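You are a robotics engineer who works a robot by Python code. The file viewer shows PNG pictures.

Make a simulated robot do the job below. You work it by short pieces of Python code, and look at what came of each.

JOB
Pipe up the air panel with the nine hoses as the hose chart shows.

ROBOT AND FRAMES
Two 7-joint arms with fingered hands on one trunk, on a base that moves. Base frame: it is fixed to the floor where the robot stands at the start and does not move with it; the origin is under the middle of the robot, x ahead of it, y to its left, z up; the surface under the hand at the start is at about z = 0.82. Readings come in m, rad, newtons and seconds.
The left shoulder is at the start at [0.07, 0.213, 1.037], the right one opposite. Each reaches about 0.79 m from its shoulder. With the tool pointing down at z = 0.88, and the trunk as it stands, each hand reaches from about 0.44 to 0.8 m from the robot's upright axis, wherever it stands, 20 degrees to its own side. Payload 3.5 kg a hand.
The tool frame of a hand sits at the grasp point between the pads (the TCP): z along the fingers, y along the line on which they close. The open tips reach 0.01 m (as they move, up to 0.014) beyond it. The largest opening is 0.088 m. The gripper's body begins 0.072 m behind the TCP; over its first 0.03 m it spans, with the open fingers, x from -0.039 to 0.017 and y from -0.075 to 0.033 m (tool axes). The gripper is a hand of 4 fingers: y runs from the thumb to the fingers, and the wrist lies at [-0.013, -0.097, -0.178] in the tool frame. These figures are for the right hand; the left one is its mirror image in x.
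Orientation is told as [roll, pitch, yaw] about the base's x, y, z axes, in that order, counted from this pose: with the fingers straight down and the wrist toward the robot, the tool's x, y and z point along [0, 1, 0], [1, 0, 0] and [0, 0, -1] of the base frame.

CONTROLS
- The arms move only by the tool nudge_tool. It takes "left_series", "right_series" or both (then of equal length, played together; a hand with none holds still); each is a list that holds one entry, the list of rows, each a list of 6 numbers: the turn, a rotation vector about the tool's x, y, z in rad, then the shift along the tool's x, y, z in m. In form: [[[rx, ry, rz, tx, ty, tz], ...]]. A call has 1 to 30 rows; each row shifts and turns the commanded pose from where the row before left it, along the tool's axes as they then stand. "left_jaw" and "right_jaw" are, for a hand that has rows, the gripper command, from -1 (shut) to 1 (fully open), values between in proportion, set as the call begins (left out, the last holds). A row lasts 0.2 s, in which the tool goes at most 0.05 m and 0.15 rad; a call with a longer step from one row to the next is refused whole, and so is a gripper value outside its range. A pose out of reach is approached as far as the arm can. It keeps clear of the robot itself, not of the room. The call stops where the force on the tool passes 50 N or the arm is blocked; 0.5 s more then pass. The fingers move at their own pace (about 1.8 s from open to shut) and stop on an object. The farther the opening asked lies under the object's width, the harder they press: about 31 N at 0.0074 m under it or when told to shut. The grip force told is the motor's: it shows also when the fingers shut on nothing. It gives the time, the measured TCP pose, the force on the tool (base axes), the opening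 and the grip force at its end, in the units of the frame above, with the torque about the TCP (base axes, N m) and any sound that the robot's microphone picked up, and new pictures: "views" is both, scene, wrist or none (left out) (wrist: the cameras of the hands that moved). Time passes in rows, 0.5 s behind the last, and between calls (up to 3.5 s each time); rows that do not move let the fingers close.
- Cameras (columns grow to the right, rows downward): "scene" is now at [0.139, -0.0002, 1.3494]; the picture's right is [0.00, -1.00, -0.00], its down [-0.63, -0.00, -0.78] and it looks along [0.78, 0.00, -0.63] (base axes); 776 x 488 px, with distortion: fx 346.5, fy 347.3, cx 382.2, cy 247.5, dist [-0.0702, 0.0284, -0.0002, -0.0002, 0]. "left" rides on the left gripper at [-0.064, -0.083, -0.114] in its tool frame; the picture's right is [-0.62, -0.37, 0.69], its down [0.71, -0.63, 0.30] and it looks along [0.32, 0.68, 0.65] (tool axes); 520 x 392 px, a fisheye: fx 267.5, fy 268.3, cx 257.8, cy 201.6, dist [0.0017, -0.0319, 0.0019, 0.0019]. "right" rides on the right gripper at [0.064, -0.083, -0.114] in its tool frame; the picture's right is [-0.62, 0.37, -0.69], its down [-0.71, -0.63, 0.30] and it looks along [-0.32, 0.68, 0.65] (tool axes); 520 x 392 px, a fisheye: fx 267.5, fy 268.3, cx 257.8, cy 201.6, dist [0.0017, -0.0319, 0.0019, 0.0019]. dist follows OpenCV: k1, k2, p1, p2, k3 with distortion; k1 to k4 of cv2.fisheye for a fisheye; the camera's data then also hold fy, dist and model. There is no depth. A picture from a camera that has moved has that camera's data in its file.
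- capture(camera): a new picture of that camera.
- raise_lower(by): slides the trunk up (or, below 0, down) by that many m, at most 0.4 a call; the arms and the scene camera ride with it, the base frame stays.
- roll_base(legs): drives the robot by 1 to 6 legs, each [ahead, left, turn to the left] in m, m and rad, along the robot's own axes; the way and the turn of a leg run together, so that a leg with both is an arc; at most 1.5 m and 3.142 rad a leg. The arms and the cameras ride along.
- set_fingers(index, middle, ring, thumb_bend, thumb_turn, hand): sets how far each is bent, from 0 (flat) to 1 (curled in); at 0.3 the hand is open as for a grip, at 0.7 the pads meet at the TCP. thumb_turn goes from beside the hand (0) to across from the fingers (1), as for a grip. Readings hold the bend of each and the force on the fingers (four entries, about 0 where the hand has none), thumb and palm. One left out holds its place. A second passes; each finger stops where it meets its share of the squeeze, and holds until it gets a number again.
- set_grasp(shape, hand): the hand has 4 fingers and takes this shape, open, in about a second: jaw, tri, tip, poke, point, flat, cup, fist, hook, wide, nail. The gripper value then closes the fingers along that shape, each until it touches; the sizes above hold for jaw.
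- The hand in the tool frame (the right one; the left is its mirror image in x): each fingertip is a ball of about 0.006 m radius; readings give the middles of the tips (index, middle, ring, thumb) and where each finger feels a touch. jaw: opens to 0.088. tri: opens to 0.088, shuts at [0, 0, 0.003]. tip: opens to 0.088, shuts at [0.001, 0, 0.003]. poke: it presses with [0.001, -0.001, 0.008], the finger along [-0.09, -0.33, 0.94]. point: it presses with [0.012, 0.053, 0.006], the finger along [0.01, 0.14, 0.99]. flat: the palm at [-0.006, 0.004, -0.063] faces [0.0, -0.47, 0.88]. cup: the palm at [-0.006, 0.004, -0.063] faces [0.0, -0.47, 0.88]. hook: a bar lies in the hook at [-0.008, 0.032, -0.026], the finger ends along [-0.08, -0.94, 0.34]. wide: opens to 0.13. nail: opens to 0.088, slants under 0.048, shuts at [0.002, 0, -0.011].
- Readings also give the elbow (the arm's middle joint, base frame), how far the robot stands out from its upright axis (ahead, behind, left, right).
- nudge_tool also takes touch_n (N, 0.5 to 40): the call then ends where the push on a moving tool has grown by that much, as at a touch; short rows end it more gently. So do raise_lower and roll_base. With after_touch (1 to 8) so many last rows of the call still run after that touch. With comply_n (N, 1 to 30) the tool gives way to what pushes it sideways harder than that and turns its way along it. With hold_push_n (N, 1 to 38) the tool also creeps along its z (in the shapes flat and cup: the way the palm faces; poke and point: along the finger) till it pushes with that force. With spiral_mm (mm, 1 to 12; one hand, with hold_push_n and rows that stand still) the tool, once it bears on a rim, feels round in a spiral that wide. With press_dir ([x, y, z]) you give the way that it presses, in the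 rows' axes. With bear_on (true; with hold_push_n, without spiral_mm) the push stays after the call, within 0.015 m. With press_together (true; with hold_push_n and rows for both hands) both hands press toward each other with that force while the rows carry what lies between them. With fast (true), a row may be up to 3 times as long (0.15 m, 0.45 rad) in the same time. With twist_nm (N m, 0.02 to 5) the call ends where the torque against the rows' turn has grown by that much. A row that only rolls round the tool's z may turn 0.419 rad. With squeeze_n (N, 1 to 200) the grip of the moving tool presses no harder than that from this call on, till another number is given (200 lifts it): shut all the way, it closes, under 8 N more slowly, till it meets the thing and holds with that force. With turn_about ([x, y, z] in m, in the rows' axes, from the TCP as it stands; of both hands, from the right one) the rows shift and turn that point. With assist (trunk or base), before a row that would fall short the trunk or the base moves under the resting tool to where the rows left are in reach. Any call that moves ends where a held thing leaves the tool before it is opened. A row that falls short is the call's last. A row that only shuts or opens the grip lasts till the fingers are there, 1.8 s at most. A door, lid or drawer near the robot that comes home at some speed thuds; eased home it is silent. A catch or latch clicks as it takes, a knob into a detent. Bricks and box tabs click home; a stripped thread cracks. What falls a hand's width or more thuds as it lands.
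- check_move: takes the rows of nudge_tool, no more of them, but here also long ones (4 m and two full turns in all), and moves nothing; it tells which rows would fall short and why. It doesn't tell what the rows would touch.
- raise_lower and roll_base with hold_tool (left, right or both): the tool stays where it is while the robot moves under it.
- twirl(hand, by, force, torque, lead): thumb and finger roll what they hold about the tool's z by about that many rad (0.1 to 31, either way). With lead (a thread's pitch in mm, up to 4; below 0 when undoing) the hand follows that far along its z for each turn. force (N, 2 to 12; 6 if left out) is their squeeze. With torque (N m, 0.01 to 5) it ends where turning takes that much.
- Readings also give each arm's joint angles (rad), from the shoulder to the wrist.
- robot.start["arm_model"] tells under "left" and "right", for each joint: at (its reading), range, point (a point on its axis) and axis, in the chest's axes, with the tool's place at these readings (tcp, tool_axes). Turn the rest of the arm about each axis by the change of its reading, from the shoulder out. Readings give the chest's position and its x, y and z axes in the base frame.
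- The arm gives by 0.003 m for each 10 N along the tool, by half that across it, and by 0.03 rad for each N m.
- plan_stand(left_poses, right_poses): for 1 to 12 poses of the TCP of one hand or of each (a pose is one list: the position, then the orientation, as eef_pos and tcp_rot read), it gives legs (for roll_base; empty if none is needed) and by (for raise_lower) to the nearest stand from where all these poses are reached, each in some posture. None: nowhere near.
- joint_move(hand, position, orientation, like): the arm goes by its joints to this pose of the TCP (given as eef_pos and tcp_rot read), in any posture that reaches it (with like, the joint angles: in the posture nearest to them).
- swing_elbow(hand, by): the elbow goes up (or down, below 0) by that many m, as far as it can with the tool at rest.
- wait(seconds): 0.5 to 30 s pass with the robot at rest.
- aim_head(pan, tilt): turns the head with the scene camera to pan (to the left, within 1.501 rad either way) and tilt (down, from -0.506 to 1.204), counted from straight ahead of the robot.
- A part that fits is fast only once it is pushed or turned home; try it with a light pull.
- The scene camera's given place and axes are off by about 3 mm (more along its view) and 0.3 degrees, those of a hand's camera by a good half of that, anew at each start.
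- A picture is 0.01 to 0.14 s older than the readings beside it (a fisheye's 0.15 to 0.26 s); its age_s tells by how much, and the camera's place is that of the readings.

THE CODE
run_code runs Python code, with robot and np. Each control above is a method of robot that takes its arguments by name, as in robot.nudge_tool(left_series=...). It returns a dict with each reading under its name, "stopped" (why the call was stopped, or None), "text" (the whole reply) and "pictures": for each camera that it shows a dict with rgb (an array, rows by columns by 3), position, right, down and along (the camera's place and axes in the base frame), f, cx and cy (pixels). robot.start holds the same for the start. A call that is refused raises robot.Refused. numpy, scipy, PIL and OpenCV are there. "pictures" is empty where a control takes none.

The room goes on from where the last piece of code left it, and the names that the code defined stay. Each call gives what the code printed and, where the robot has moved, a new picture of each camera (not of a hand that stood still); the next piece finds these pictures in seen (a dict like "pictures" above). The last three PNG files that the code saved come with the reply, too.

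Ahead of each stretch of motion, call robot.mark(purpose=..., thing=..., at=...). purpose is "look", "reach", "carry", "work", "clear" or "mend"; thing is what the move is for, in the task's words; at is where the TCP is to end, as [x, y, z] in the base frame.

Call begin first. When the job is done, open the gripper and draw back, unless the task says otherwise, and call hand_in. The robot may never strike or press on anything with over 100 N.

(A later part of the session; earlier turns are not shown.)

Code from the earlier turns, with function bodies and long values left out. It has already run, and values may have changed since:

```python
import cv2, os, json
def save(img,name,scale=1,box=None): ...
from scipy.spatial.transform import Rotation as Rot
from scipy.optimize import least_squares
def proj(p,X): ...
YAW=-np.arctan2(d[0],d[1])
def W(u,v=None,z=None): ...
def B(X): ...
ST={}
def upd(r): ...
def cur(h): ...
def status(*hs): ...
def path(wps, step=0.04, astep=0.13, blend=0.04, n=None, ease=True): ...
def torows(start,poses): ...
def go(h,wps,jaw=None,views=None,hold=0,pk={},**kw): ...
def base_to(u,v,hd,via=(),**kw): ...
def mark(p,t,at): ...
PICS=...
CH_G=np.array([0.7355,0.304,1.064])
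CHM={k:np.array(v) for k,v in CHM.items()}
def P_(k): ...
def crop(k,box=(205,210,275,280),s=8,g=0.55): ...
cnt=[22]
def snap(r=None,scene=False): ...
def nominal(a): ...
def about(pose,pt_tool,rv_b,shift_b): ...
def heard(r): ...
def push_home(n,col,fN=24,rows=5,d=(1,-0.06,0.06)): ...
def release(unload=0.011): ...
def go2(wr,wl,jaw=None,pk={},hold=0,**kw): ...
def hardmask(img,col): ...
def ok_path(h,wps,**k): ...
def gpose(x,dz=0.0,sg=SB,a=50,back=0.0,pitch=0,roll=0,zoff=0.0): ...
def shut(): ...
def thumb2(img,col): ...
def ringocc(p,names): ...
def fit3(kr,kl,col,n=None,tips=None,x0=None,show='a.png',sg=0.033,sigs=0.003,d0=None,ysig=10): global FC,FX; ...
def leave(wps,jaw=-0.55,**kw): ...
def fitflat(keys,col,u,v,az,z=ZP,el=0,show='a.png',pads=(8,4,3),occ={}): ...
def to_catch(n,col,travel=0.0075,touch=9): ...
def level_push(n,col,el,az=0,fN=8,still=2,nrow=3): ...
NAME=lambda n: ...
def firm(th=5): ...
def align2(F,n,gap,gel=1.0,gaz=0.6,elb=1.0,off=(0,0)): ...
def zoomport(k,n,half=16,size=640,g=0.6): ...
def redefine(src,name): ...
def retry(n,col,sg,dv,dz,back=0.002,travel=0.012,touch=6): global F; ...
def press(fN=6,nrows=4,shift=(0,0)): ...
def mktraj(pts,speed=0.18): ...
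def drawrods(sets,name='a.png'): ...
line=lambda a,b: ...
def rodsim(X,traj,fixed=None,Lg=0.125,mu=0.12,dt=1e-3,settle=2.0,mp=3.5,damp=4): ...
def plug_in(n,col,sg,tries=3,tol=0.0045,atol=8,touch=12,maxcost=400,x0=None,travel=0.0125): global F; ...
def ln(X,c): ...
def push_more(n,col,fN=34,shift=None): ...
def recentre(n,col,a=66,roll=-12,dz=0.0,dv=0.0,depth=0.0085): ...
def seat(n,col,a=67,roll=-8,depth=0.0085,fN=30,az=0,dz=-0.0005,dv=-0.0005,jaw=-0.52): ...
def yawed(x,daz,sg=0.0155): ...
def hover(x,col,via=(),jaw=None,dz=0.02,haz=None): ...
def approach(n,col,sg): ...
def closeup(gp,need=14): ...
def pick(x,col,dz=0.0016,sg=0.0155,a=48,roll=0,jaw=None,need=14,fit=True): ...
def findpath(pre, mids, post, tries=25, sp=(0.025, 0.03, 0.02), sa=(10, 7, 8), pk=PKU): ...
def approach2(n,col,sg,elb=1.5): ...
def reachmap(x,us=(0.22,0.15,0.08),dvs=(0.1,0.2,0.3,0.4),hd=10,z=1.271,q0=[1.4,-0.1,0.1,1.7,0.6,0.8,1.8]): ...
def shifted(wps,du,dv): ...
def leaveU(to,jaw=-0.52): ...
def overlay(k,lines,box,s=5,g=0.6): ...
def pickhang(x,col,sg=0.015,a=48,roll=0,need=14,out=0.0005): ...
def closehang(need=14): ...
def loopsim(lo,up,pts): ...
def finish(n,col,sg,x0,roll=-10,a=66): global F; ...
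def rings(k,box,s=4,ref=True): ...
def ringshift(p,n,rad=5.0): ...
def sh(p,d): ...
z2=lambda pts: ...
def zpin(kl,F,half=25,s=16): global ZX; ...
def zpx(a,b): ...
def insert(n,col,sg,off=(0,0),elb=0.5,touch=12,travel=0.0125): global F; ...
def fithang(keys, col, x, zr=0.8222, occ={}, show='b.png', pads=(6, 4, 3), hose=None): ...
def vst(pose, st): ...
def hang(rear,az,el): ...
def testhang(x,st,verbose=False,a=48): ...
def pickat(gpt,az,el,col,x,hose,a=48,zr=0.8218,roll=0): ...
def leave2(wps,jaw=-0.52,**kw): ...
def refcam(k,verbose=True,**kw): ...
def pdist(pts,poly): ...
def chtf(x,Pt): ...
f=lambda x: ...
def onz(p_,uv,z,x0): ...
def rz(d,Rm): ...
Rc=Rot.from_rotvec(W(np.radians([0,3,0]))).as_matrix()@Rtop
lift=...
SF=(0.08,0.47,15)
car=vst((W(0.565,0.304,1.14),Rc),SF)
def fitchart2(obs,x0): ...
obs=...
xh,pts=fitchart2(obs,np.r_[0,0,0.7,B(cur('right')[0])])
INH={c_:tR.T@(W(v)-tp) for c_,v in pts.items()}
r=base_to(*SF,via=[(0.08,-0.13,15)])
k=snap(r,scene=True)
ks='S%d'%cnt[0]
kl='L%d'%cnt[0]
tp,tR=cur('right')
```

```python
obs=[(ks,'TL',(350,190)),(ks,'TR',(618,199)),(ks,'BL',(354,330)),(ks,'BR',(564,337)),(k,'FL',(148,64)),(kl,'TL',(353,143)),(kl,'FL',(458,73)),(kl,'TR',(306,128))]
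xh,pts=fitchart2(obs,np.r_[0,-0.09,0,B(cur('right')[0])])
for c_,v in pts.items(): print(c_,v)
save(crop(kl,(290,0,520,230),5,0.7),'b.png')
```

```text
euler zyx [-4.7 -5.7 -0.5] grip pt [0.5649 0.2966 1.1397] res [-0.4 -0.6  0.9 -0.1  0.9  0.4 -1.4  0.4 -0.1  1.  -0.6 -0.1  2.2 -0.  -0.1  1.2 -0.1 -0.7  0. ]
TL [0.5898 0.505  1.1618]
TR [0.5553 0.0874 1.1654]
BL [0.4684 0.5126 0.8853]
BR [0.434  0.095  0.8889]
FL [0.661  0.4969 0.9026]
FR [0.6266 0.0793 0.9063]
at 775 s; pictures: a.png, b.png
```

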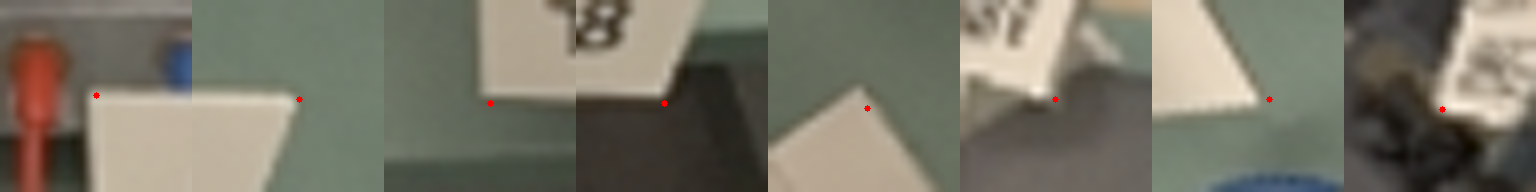

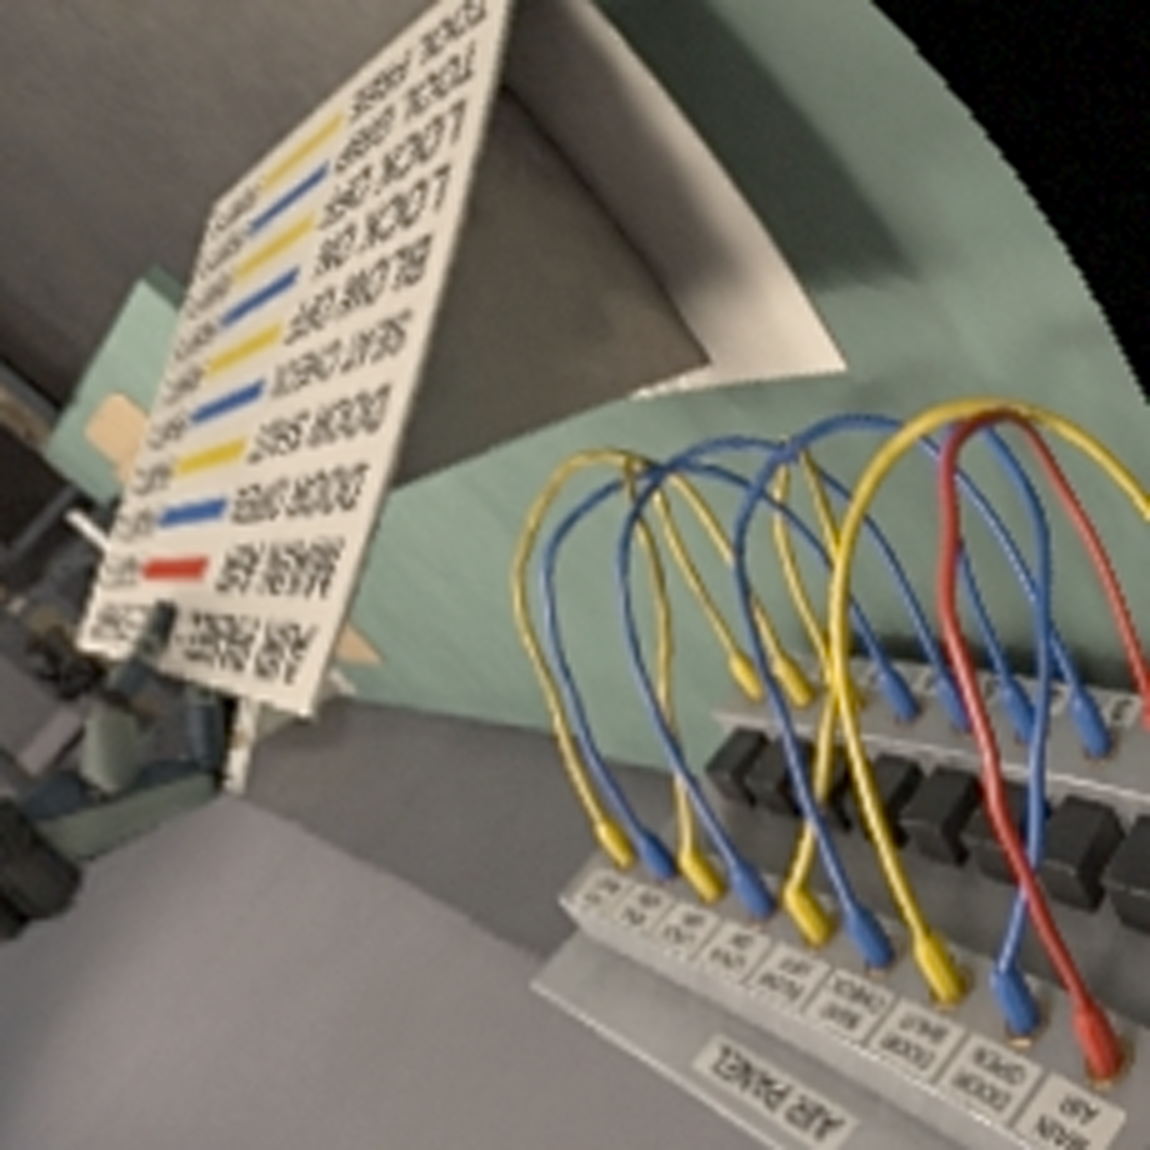

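```python
s0=cur('right');Rp=Rot.from_rotvec(W(np.radians([0.4,0,4.7]))).as_matrix()@s0[1]
w1=(W(0.596,0.308,1.086),Rp);w2=(W(0.616,0.3095,1.069),Rp);w3=(W(0.645,0.3105,1.0665),Rp)
print(ok_path('right',[w1,w2,w3,(W(0.70,0.3105,1.0655),Rp)],step=0.015))
rows=torows(s0,path([s0,w1],step=0.018)[:-1]+path([path([s0,w1],step=0.018)[-2],w1,w2,w3],step=0.009,blend=0.008,ease=False))
print(len(rows))
r=upd(robot.nudge_tool(right_series=[rows]));status('right');print(ST['right_fingertips'])
k=snap(scene=True);ks='S%d'%cnt[0];kl='L%d'%cnt[0];PICS[kl]=robot.capture(camera='left')['pictures']['left']
save(crop(kl,(290,0,520,230),5,0.7),'b.png')
```

```text
True
12
t 778.2 stopped None | base [0.0844 0.4635] hd 15.6 chest z 1.2716
  right p [0.6469 0.3098 1.0665] F [ 0.2 -0.3 -1.7] T [ 0.02 -0.04  0.  ] w 0.0 g 31.2 ff [19.9, 5.3, 4.0, 0.0, 28.4, 0.1] 
    q [2.37, 0.101, -0.246, 1.611, -0.138, -0.67, 0.03] elbow [0.4328 0.3002 1.4629]
  >> right joints allow a turn about the tool's z of: [1.92, -1.396]
[[0.0053, 0.0023, 0.0033], [-0.0076, 0.0017, 0.0024], [-0.0231, -0.0008, -0.0001], [0.0, -0.0065, 0.002]]
at 778 s; pictures: scene, right, b.png
```

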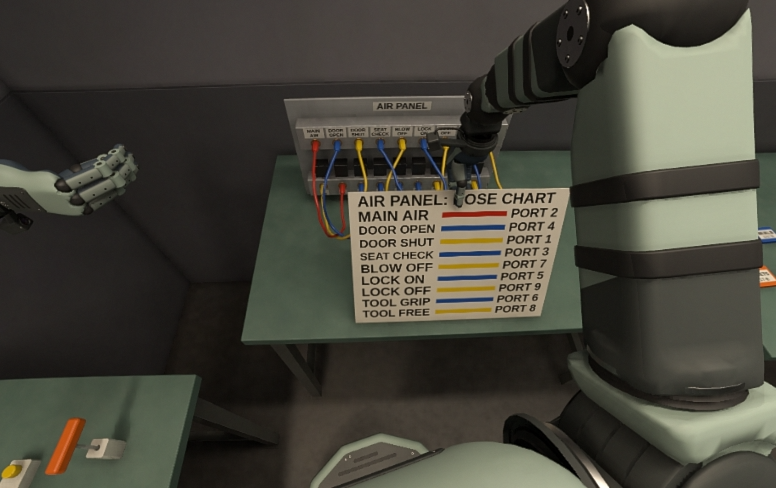

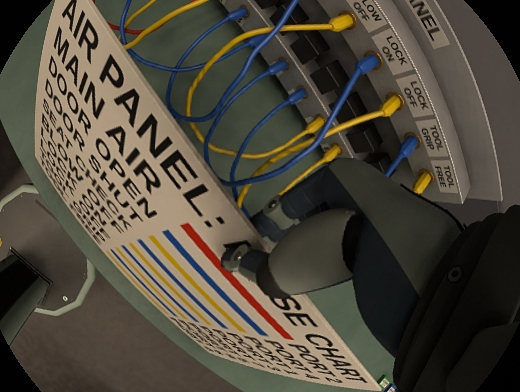

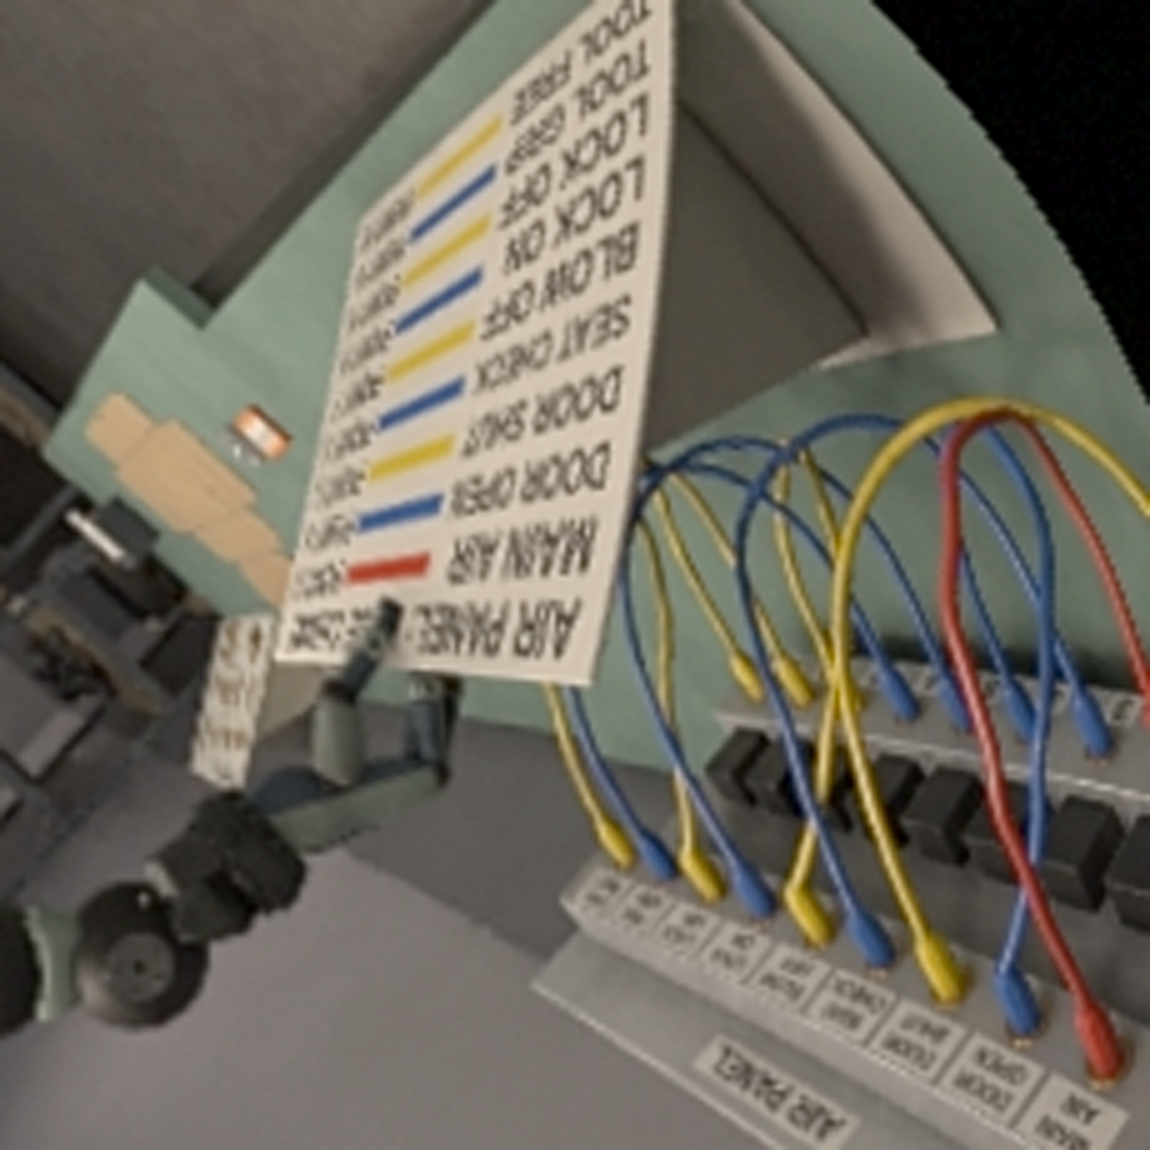

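```python
obs=[(ks,'TL',(348,192)),(ks,'TR',(570,188)),(ks,'BL',(356,322)),(ks,'BR',(541,316)),(kl,'TL',(407.6,136.2)),(kl,'FL',(489,66)),(kl,'TR',(345,131.6)),(kl,'BR',(361.6,43.2))]
xh,pts=fitchart2(obs,np.r_[0,-0.02,0,B(cur('right')[0])])
for c_,v in pts.items(): print(c_,v,v-CHM[c_])
```

```text
euler zyx [-0.  -0.9 -0.1] grip pt [0.6423 0.3041 1.0657] res [-0.1  1.   1.3  0.1  0.2  2.  -0.6  0.4  0.5  1.5  0.9  0.3 -0.3  1.   0.9  0.2 -0.5 -0.6 -0.1]
TL [0.652  0.5137 1.0883] [-0.0935  0.0002  0.0013]
TR [0.6519 0.0947 1.0894] [-0.0936  0.0002  0.0024]
BL [0.5076 0.513  0.823 ] [-0.0894 -0.0005 -0.001 ]
BR [0.5076 0.0941 0.8241] [-0.0894 -0.0004  0.0001]
FL [0.7016 0.513  0.8241] [-0.0894 -0.0005  0.0021]
FR [0.7016 0.094  0.8251] [-0.0894 -0.0005  0.0031]
at 778 s; pictures: a.png
```

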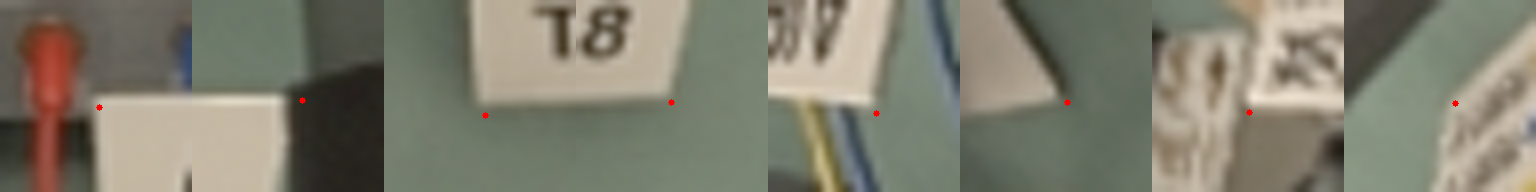

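```python
s0=cur('right')
w=(s0[0]+W(0.057,0,-0.001),s0[1])
mark('carry','hose chart back to its place in front of the panel',w[0])
r=go('right',[w],pk=dict(step=0.005,ease=False),touch_n=6);status('right');print(ST['right_fingertips'])
k=snap(scene=True);ks='S%d'%cnt[0];kl='L%d'%cnt[0];PICS[kl]=robot.capture(camera='left')['pictures']['left']
save(crop(kl,(290,0,520,230),5,0.7),'b.png')
tp,tR=cur('right')
for q in(ks,kl): print(q,{c_:np.round(proj(P_(q),W(v+B(tp-s0[0])))).astype(int).tolist() for c_,v in pts.items()})
```

```text
t 781.0 stopped None | base [0.0844 0.4635] hd 15.6 chest z 1.2716
  right p [0.7021 0.3079 1.0667] F [-0.8  0.3 -2.4] T [ 0.03 -0.02  0.04] w 0.0 g 30.9 ff [19.9, 4.8, 3.6, 0.0, 27.5, 0.1] 
    q [2.218, 0.148, -0.218, 1.29, -0.14, -0.836, 0.044] elbow [0.4589 0.2921 1.4261]
  >> right joints allow a turn about the tool's z of: [1.571, -1.047]
[[0.0053, 0.0023, 0.0033], [-0.0094, 0.0015, 0.0017], [-0.0231, -0.0008, -0.0001], [0.0007, -0.0065, 0.002]]
S266 {'TL': [349, 172], 'TR': [562, 168], 'BL': [357, 301], 'BR': [535, 294], 'FL': [357, 233], 'FR': [514, 229]}
L266 {'TL': [427, 162], 'TR': [357, 145], 'BL': [445, 9], 'BR': [375, 56], 'FL': [503, 89], 'FR': [416, 99]}
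at 781 s; pictures: scene, right, b.png
```

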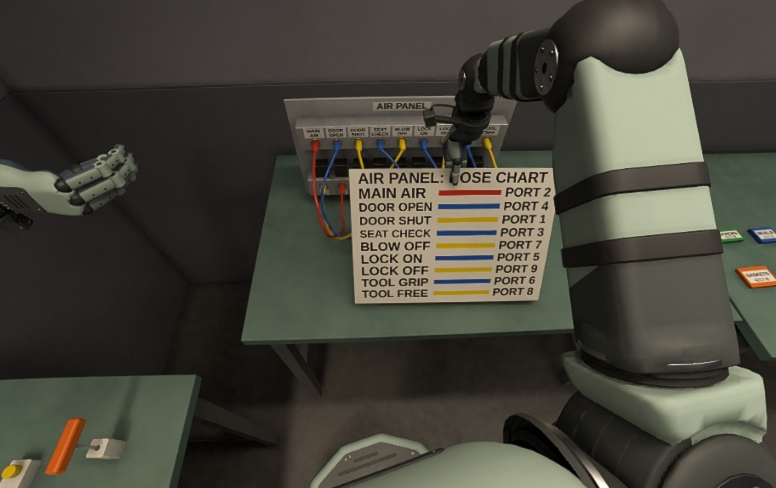

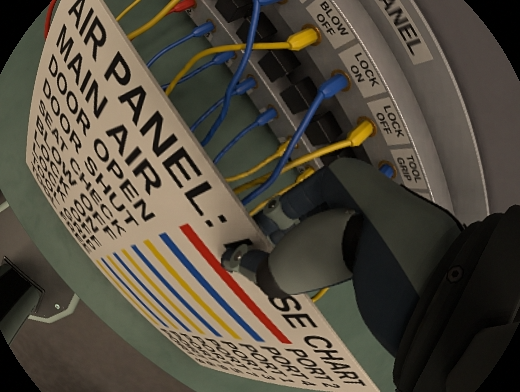

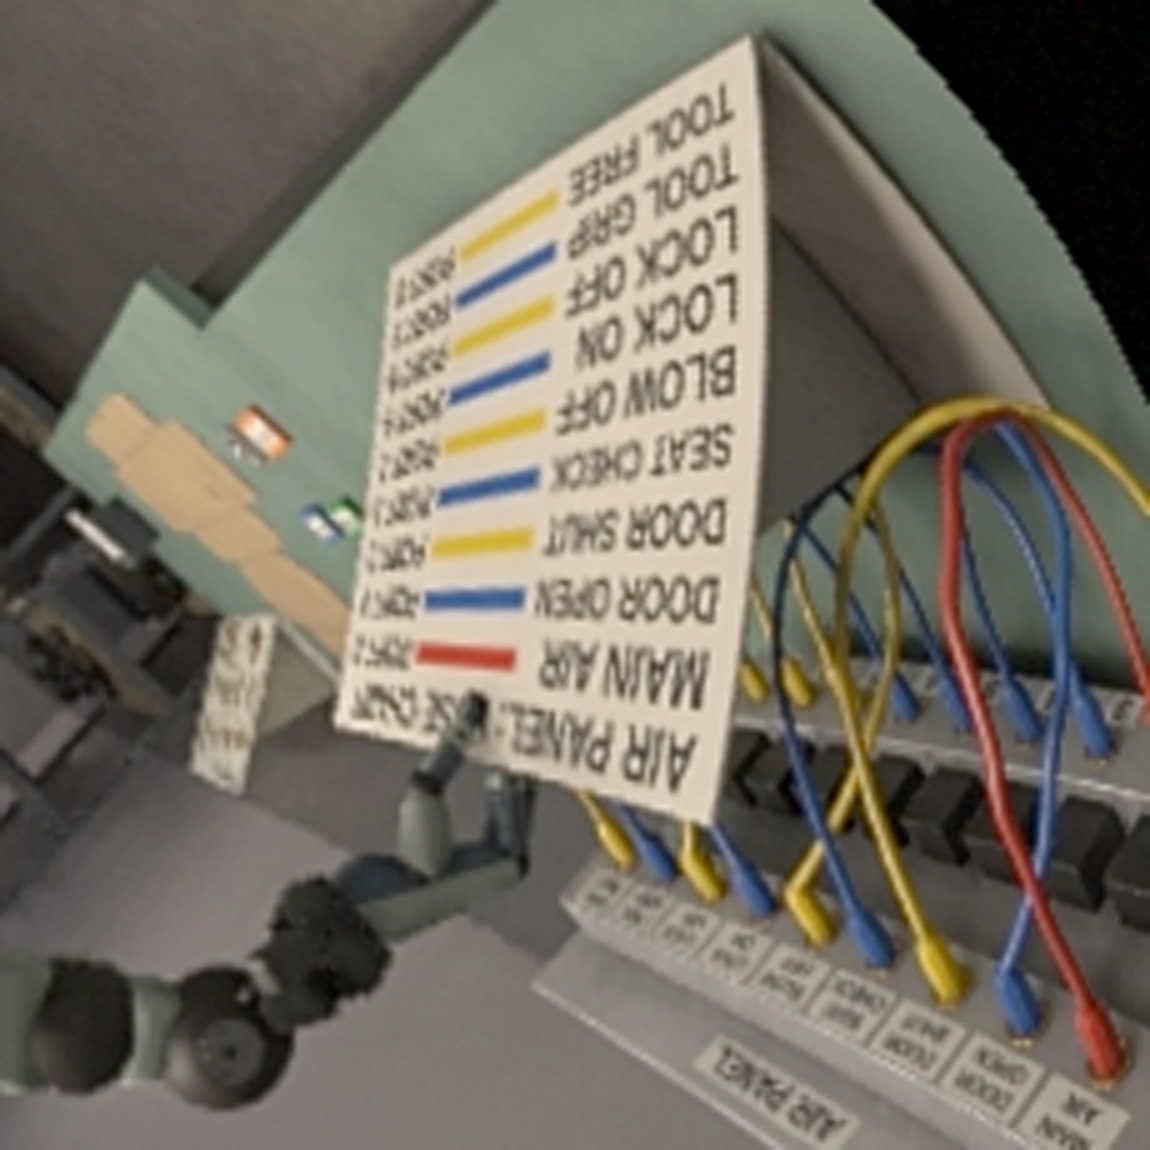

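```python
obs=[(ks,'TL',(349,169)),(ks,'BL',(355,304)),(ks,'BR',(539,300)),(kl,'TL',(431.4,164.2)),(kl,'TR',(357,145)),(kl,'BL',(440.2,7)),(kl,'BR',(367.8,53.2))]
xh,pts=fitchart2(obs,np.r_[0,0.0,0,B(cur('right')[0])])
for c_,v in pts.items(): print(c_,v,v-CHM[c_])
r=upd(robot.wait(seconds=0.5));print(B(ST['right_mean force']),B(ST['right_wrist_torque']))
```

```text
euler zyx [-1.6  3.6 -0.8] grip pt [0.6999 0.3033 1.0661] res [ 0.   0.3  0.8 -0.1 -0.7  0.2  0.2  0.7 -0.5  0.2 -0.2 -0.5  0.2  0.1 -0.2 -0.5 -0.1]
TL [0.7168 0.5127 1.0854] [-0.0287 -0.0008 -0.0016]
TR [0.7058 0.0939 1.0914] [-0.0397 -0.0006  0.0044]
BL [0.5522 0.5135 0.8322] [-0.0448 -0.      0.0082]
BR [0.5412 0.0946 0.8381] [-0.0558  0.0001  0.0141]
FL [0.7456 0.5082 0.8181] [-0.0454 -0.0053 -0.0039]
FR [0.7346 0.0894 0.8241] [-0.0564 -0.0051  0.0021]
[-1.0685 -0.6167 -3.22  ] [ 0.033  -0.0144  0.    ]
at 782 s; pictures: scene, a.png
```

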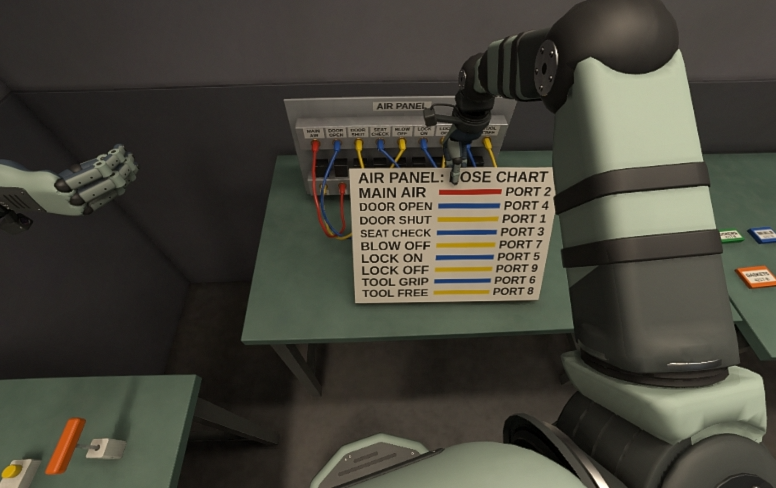

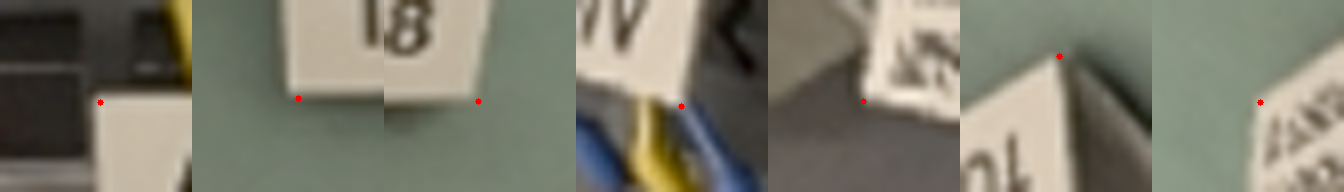

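```python
s0=cur('right')
w=about(s0,np.array([0,0,0.002]),np.array([0.3,-8,1.5]),np.array([0.011,0.001,0.0005]))
print(ok_path('right',[w]))
r=go('right',[w],pk=dict(n=5,ease=False),hold=1);status('right');print(ST['right_fingertips'])
k=snap(scene=True);ks='S%d'%cnt[0];kl='L%d'%cnt[0];PICS[kl]=robot.capture(camera='left')['pictures']['left']
save(crop(kl,(290,0,520,230),5,0.7),'b.png');save(crop(ks,(330,140,580,320),5,0.8),'c.png')
```

```text
True
t 783.6 stopped None | base [0.0844 0.4635] hd 15.6 chest z 1.2716
  right p [0.7139 0.3103 1.0679] F [-0.8 -0.7 -3. ] T [0.   0.04 0.01] w 0.0 g 30.9 ff [20.1, 5.9, 3.4, 0.0, 28.8, 0.0] 
    q [2.267, 0.129, -0.236, 1.389, -0.138, -0.646, 0.017] elbow [0.4528 0.296  1.4363]
  >> right joints allow a turn about the tool's z of: [1.745, -1.222]
[[0.0053, 0.0023, 0.0033], [-0.0094, 0.0015, 0.0017], [-0.0227, 0.0009, 0.0012], [0.001, -0.0072, 0.0013]]
at 784 s; pictures: scene, right, b.png, c.png
```

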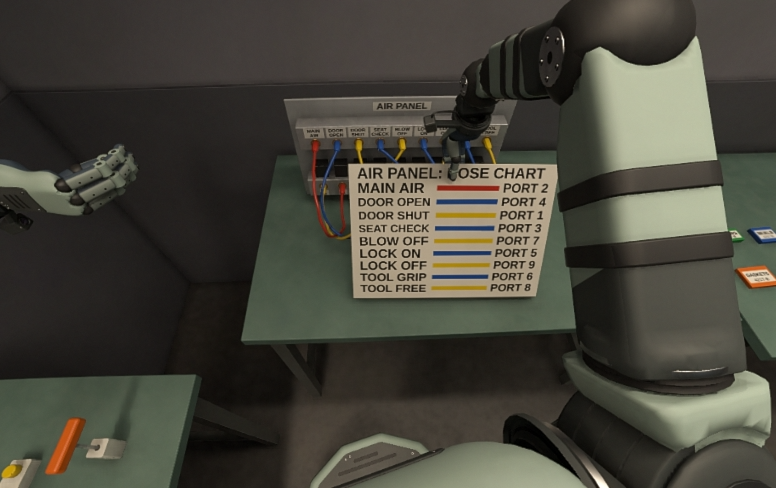

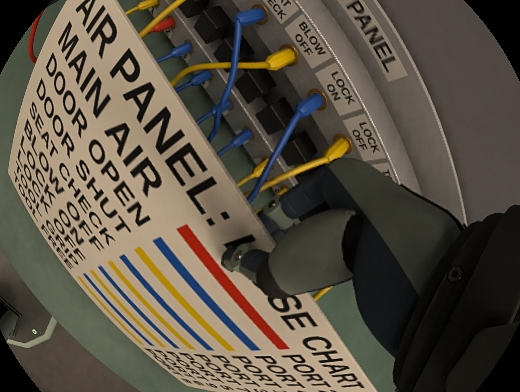

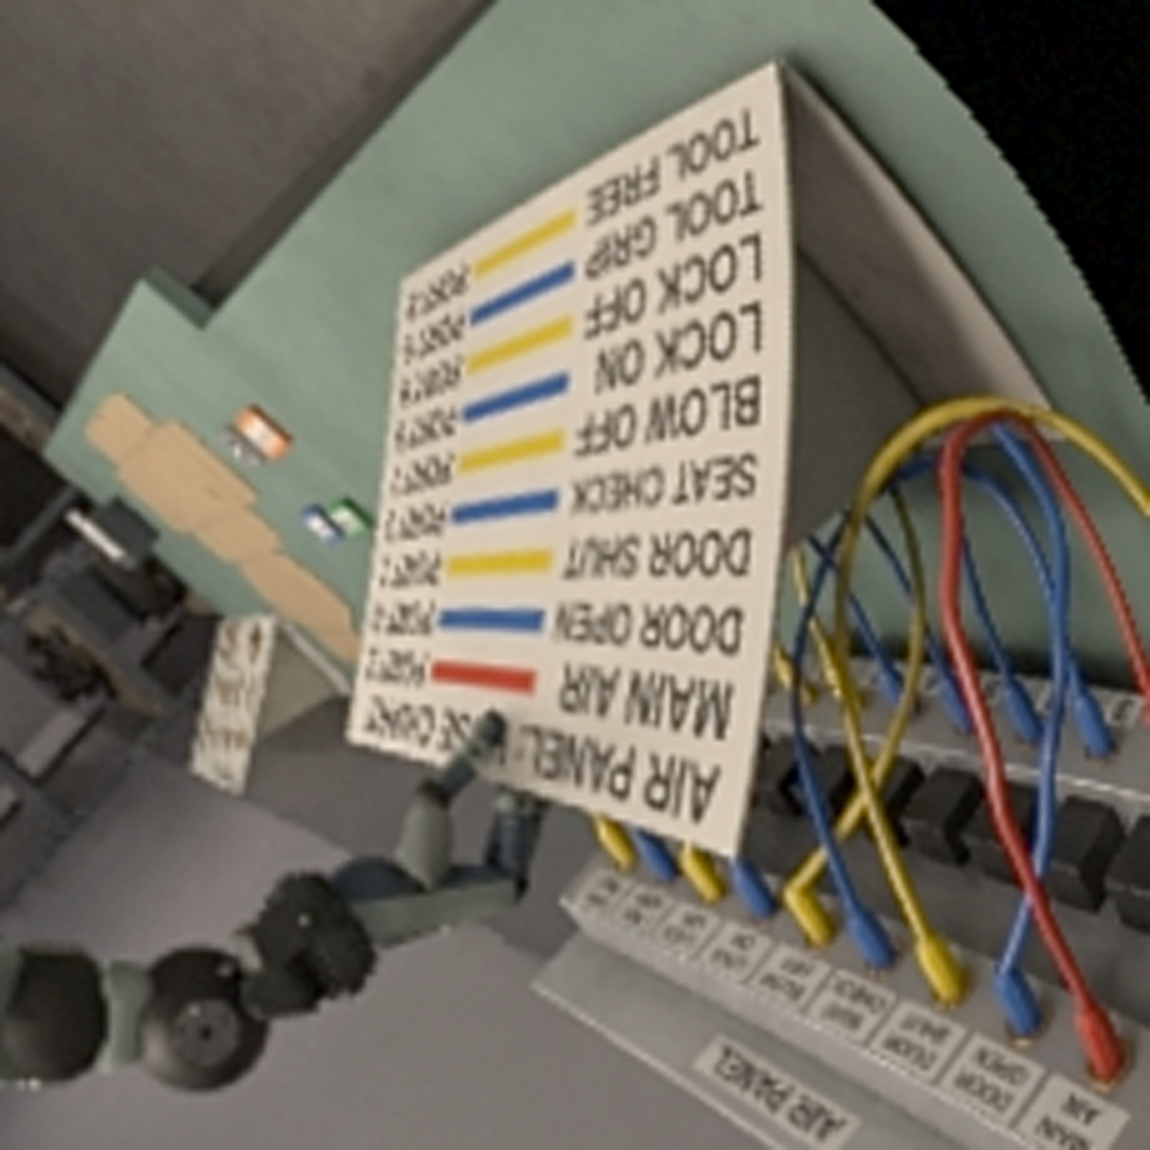

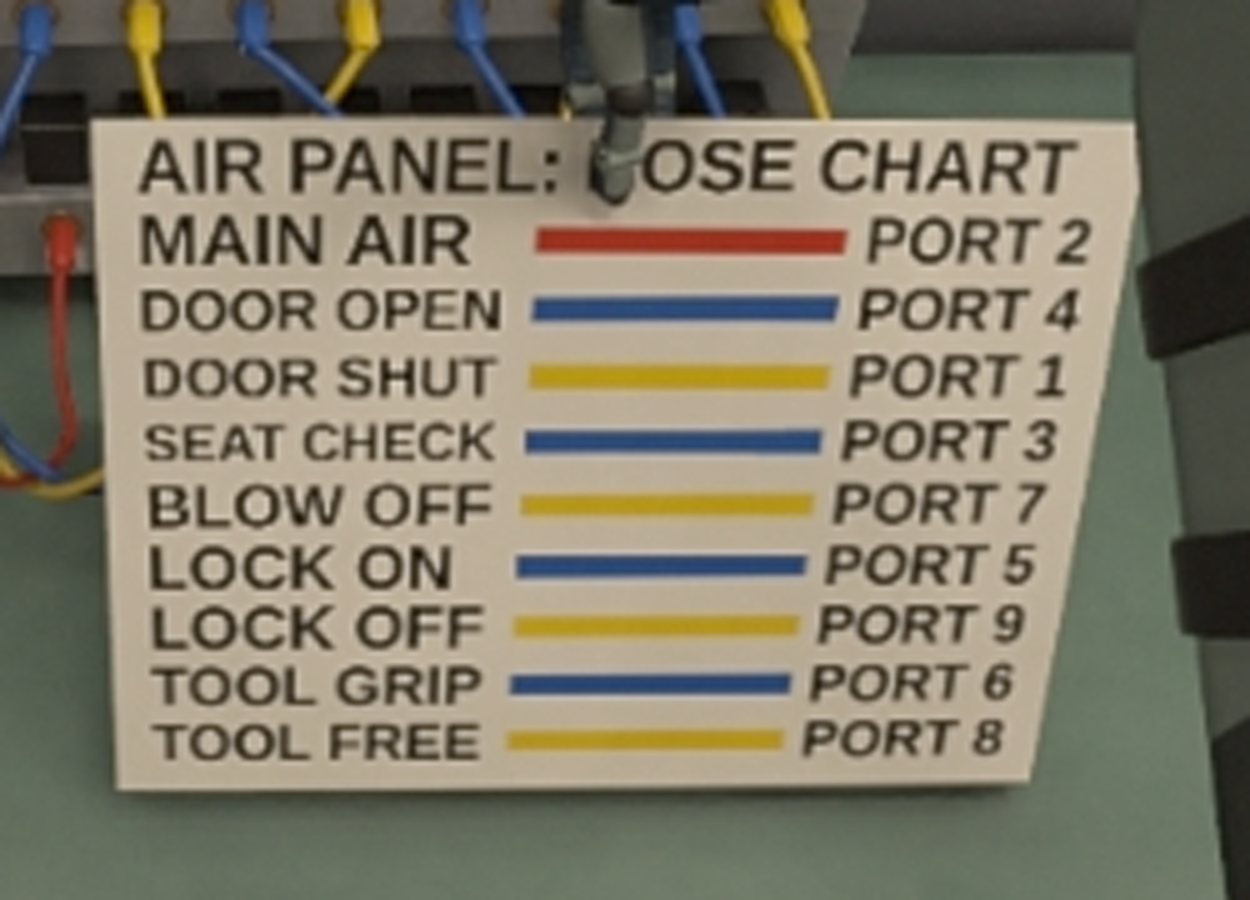

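```python
cs=lambda a,b:(330+a/5-0.5,140+b/5-0.5);cl=lambda a,b:(290+a/5-0.5,b/5-0.5)
obs=[(ks,'TL',cs(91,120)),(ks,'BL',cs(117,790)),(ks,'BR',cs(1030,781)),(kl,'TL',cl(738,856)),(kl,'TR',cl(347,742)),(kl,'BL',cl(778,63)),(kl,'BR',cl(402,278))]
xh,pts=fitchart2(obs,np.r_[0,0.0,0,B(cur('right')[0])])
for c_,v in pts.items(): print(c_,v,v-CHM[c_])
```

```text
euler zyx [-2.1  4.  -0.9] grip pt [0.7124 0.3066 1.0674] res [-0.2  0.2  0.8  0.8  0.1  0.6 -0.2  1.1  0.1  0.1  0.6 -0.5  0.3  0.4 -0.1 -0.4 -0.1]
TL [0.7315 0.5159 1.0865] [-0.014   0.0024 -0.0005]
TR [0.7165 0.0972 1.0927] [-0.029   0.0027  0.0057]
BL [0.5652 0.5181 0.8344] [-0.0318  0.0046  0.0104]
BR [0.5502 0.0994 0.8406] [-0.0468  0.0049  0.0166]
FL [0.7584 0.5109 0.819 ] [-0.0326 -0.0026 -0.003 ]
FR [0.7435 0.0923 0.8252] [-0.0475 -0.0022  0.0032]
at 784 s; pictures: a.png
```

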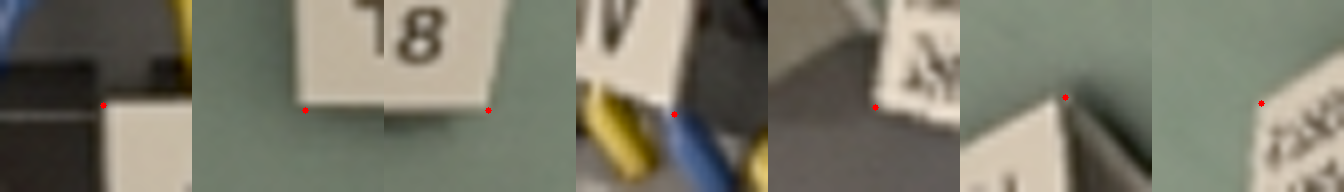

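```python
s0=cur('right')
w=about(s0,np.array([0,0,0.002]),np.array([0.5,0,3.5]),np.array([0.012,-0.001,0.0]))
w2=(w[0]+W(0,0,-0.0028),w[1])
r=upd(robot.nudge_tool(right_series=[torows(s0,path([s0,w],n=5,ease=False)+path([w,w2],n=2,ease=False))+[[0.]*6]*2]));status('right');print(B(ST['right_mean force']))
k=snap(scene=True);ks='S%d'%cnt[0];kl='L%d'%cnt[0];PICS[kl]=robot.capture(camera='left')['pictures']['left']
save(crop(kl,(290,0,520,230),5,0.7),'b.png');save(crop(ks,(330,140,580,320),5,0.8),'c.png')
```

```text
t 785.5 stopped None | base [0.0844 0.4635] hd 15.6 chest z 1.2716
  right p [0.7282 0.3094 1.0641] F [-0.3 -0.8 -2.4] T [ 0.01 -0.01  0.09] w 0.0 g 31.0 ff [18.1, 5.9, 4.4, 0.0, 28.2, 0.0] 
    q [2.22, 0.15, -0.234, 1.302, -0.173, -0.681, -0.033] elbow [0.4596 0.291  1.4259]
  >> right joints allow a turn about the tool's z of: [1.571, -1.047]
[-0.6194 -0.3438 -2.    ]
at 786 s; pictures: scene, right, b.png, c.png
```

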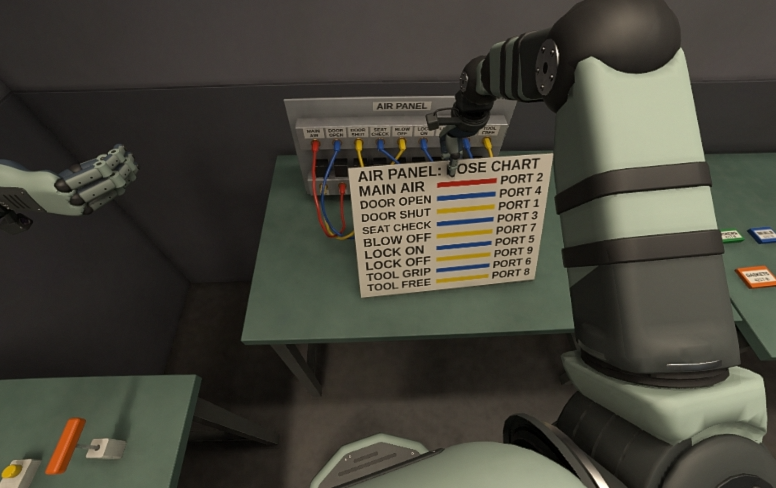

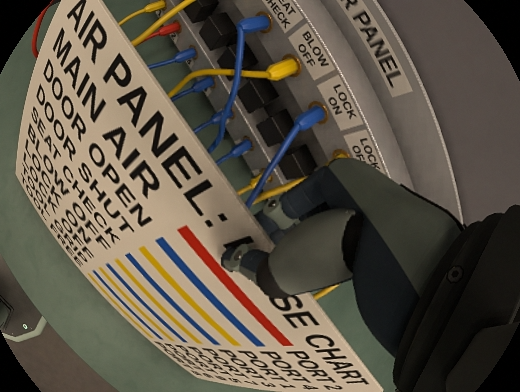

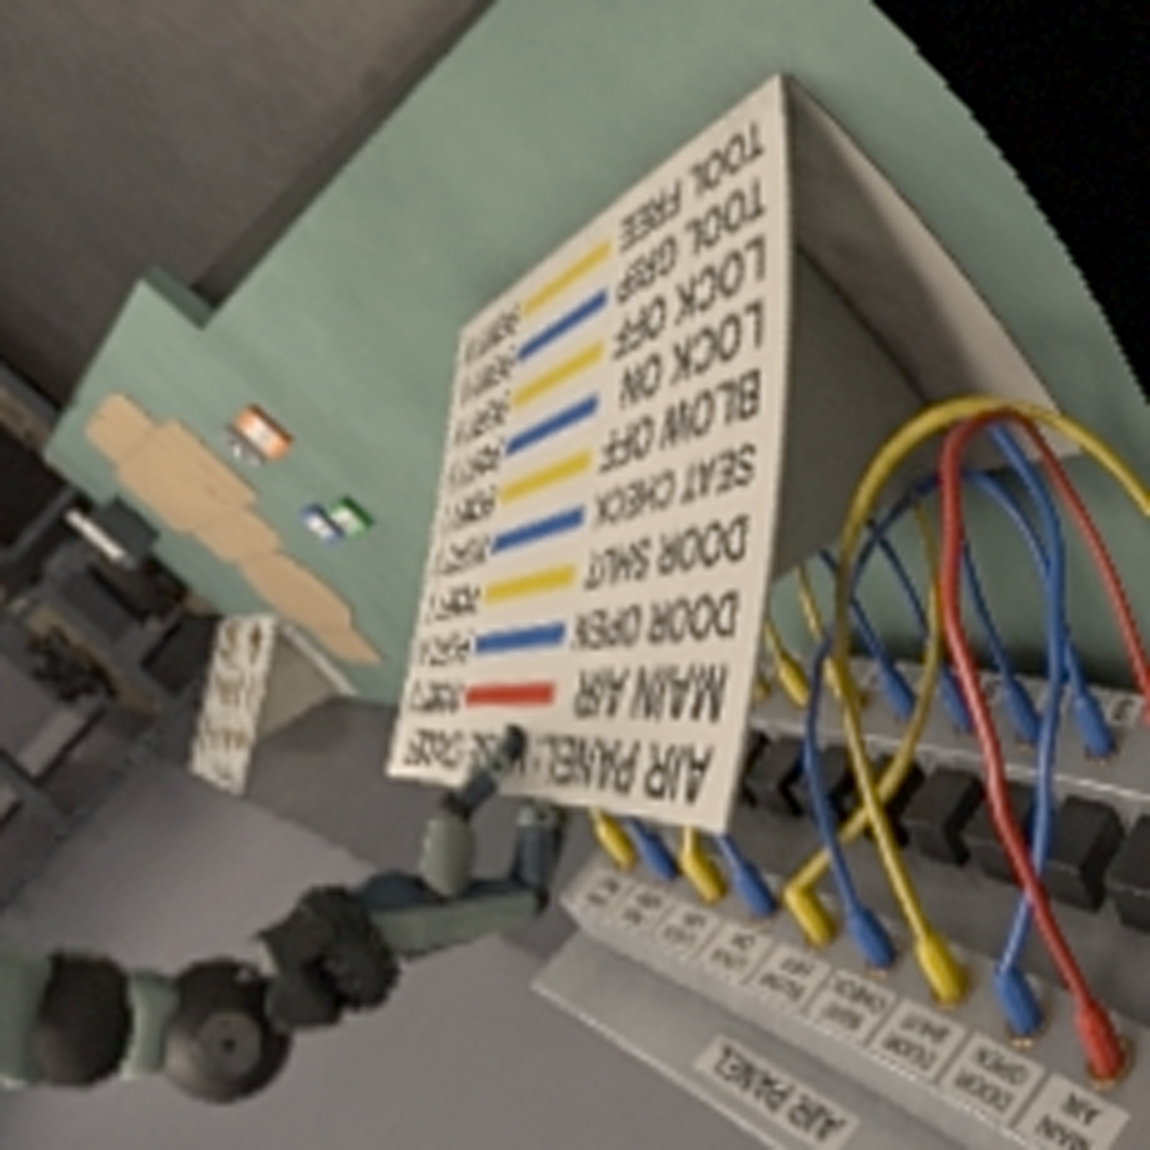

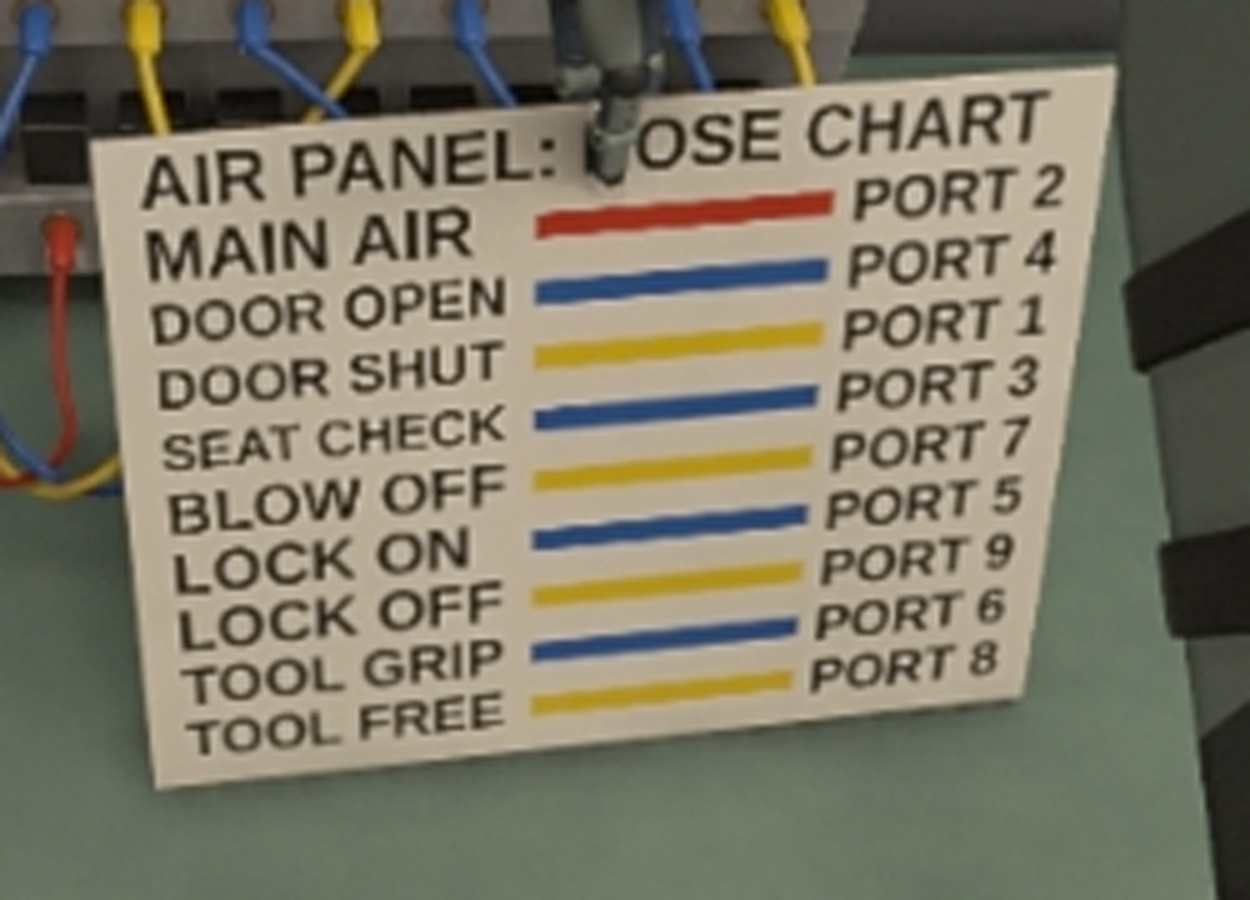

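```python
obs=[(ks,'TL',cs(90,141)),(ks,'TR',cs(1115,67)),(ks,'BL',cs(157,789)),(ks,'BR',cs(1021,697)),(kl,'TL',cl(725,832)),(kl,'TR',cl(388,774)),(kl,'BL',cl(780,75)),(kl,'BR',cl(464,328))]
xh,pts=fitchart2(obs,np.r_[0,0.0,0.05,B(cur('right')[0])])
for c_,v in pts.items(): print(c_,v,v-CHM[c_])
print('centre shift',np.mean([pts[c_]-CHM[c_] for c_ in('BL','BR','FL','FR')],0))
```

```text
euler zyx [ 4.1  0.4 -0.6] grip pt [0.7261 0.3056 1.0639] res [ 0.2  0.4  0.2 -0.2  0.1  0.5  0.1  0.4 -0.2  0.7  0.1  0.6  0.7 -0.6  0.2  0.2 -0.2 -0.4 -0. ]
TL [0.7213 0.5155 1.0845] [-0.0242  0.002  -0.0025]
TR [0.7512 0.0976 1.0892] [0.0057 0.0031 0.0022]
BL [0.5716 0.5019 0.8226] [-0.0254 -0.0116 -0.0014]
BR [0.6015 0.084  0.8272] [ 0.0045 -0.0105  0.0032]
FL [0.7651 0.5157 0.8192] [-0.0259  0.0022 -0.0028]
FR [0.795  0.0978 0.8239] [0.004  0.0033 0.0019]
centre shift [-0.0107 -0.0041  0.0002]
at 786 s; pictures: a.png
```

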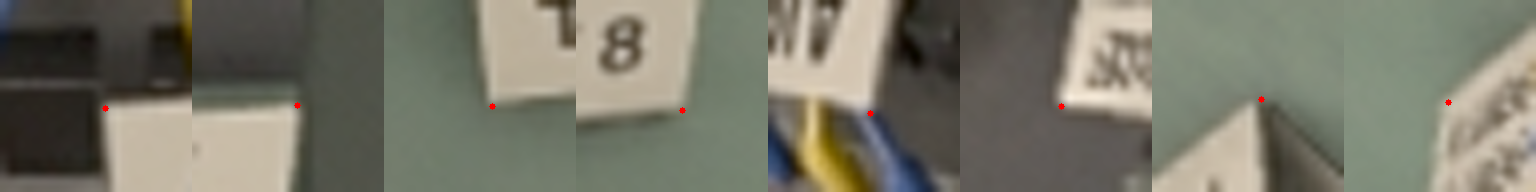

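```python
s0=cur('right')
w1=(s0[0]+W(0.001,0,0.075),s0[1]);w2=(W(0.56,0.16,1.24),Rot.from_rotvec(W(np.radians([0,5,0]))).as_matrix()@s0[1])
print(ok_path('right',[w1,w2],step=0.03,blend=0.02))
mark('clear','hose chart',w2[0])
r=upd(robot.nudge_tool(right_series=[[[0.]*6]],right_jaw=0.2));status('right')
if ST['right_width']>0.04 and max(ST['right_finger forces'])<0.5 and ok_path('right',[w1,w2],step=0.03,blend=0.02):
    r=go('right',[w1,w2],pk=dict(step=0.03,blend=0.02));status('right')
k=snap(scene=True);ks='S%d'%cnt[0];kl='L%d'%cnt[0];PICS[kl]=robot.capture(camera='left')['pictures']['left']
save(crop(kl,(290,0,520,230),5,0.7),'b.png');save(crop(ks,(330,140,580,320),5,0.8),'c.png')
```

```text
True
t 787.5 stopped None | base [0.0844 0.4635] hd 15.6 chest z 1.2716
  right p [0.7278 0.3097 1.064 ] F [ 0.5  0.5 -0.3] T [ 0.02  0.   -0.02] w 0.0507 g 0.1 ff [0.1, 0.0, 0.0, 0.0, 0.0, 0.1] 
    q [2.22, 0.15, -0.232, 1.302, -0.173, -0.679, -0.031] elbow [0.4596 0.291  1.4259]
  >> right joints allow a turn about the tool's z of: [1.571, -1.047]
t 790.5 stopped None | base [0.0844 0.4635] hd 15.6 chest z 1.2716
  right p [0.5588 0.1594 1.2419] F [-0.3  0.1 -0.9] T [0.04 0.03 0.03] w 0.0507 g 0.0 ff [0.1, 0.0, 0.0, 0.0, 0.0, 0.0] 
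    q [2.923, 0.127, -0.686, 1.789, -0.243, -0.977, -0.389] elbow [0.3029 0.247  1.5499]
  >> right joints allow a turn about the tool's z of: [1.396, -0.873]
at 791 s; pictures: scene, right, b.png, c.png
```

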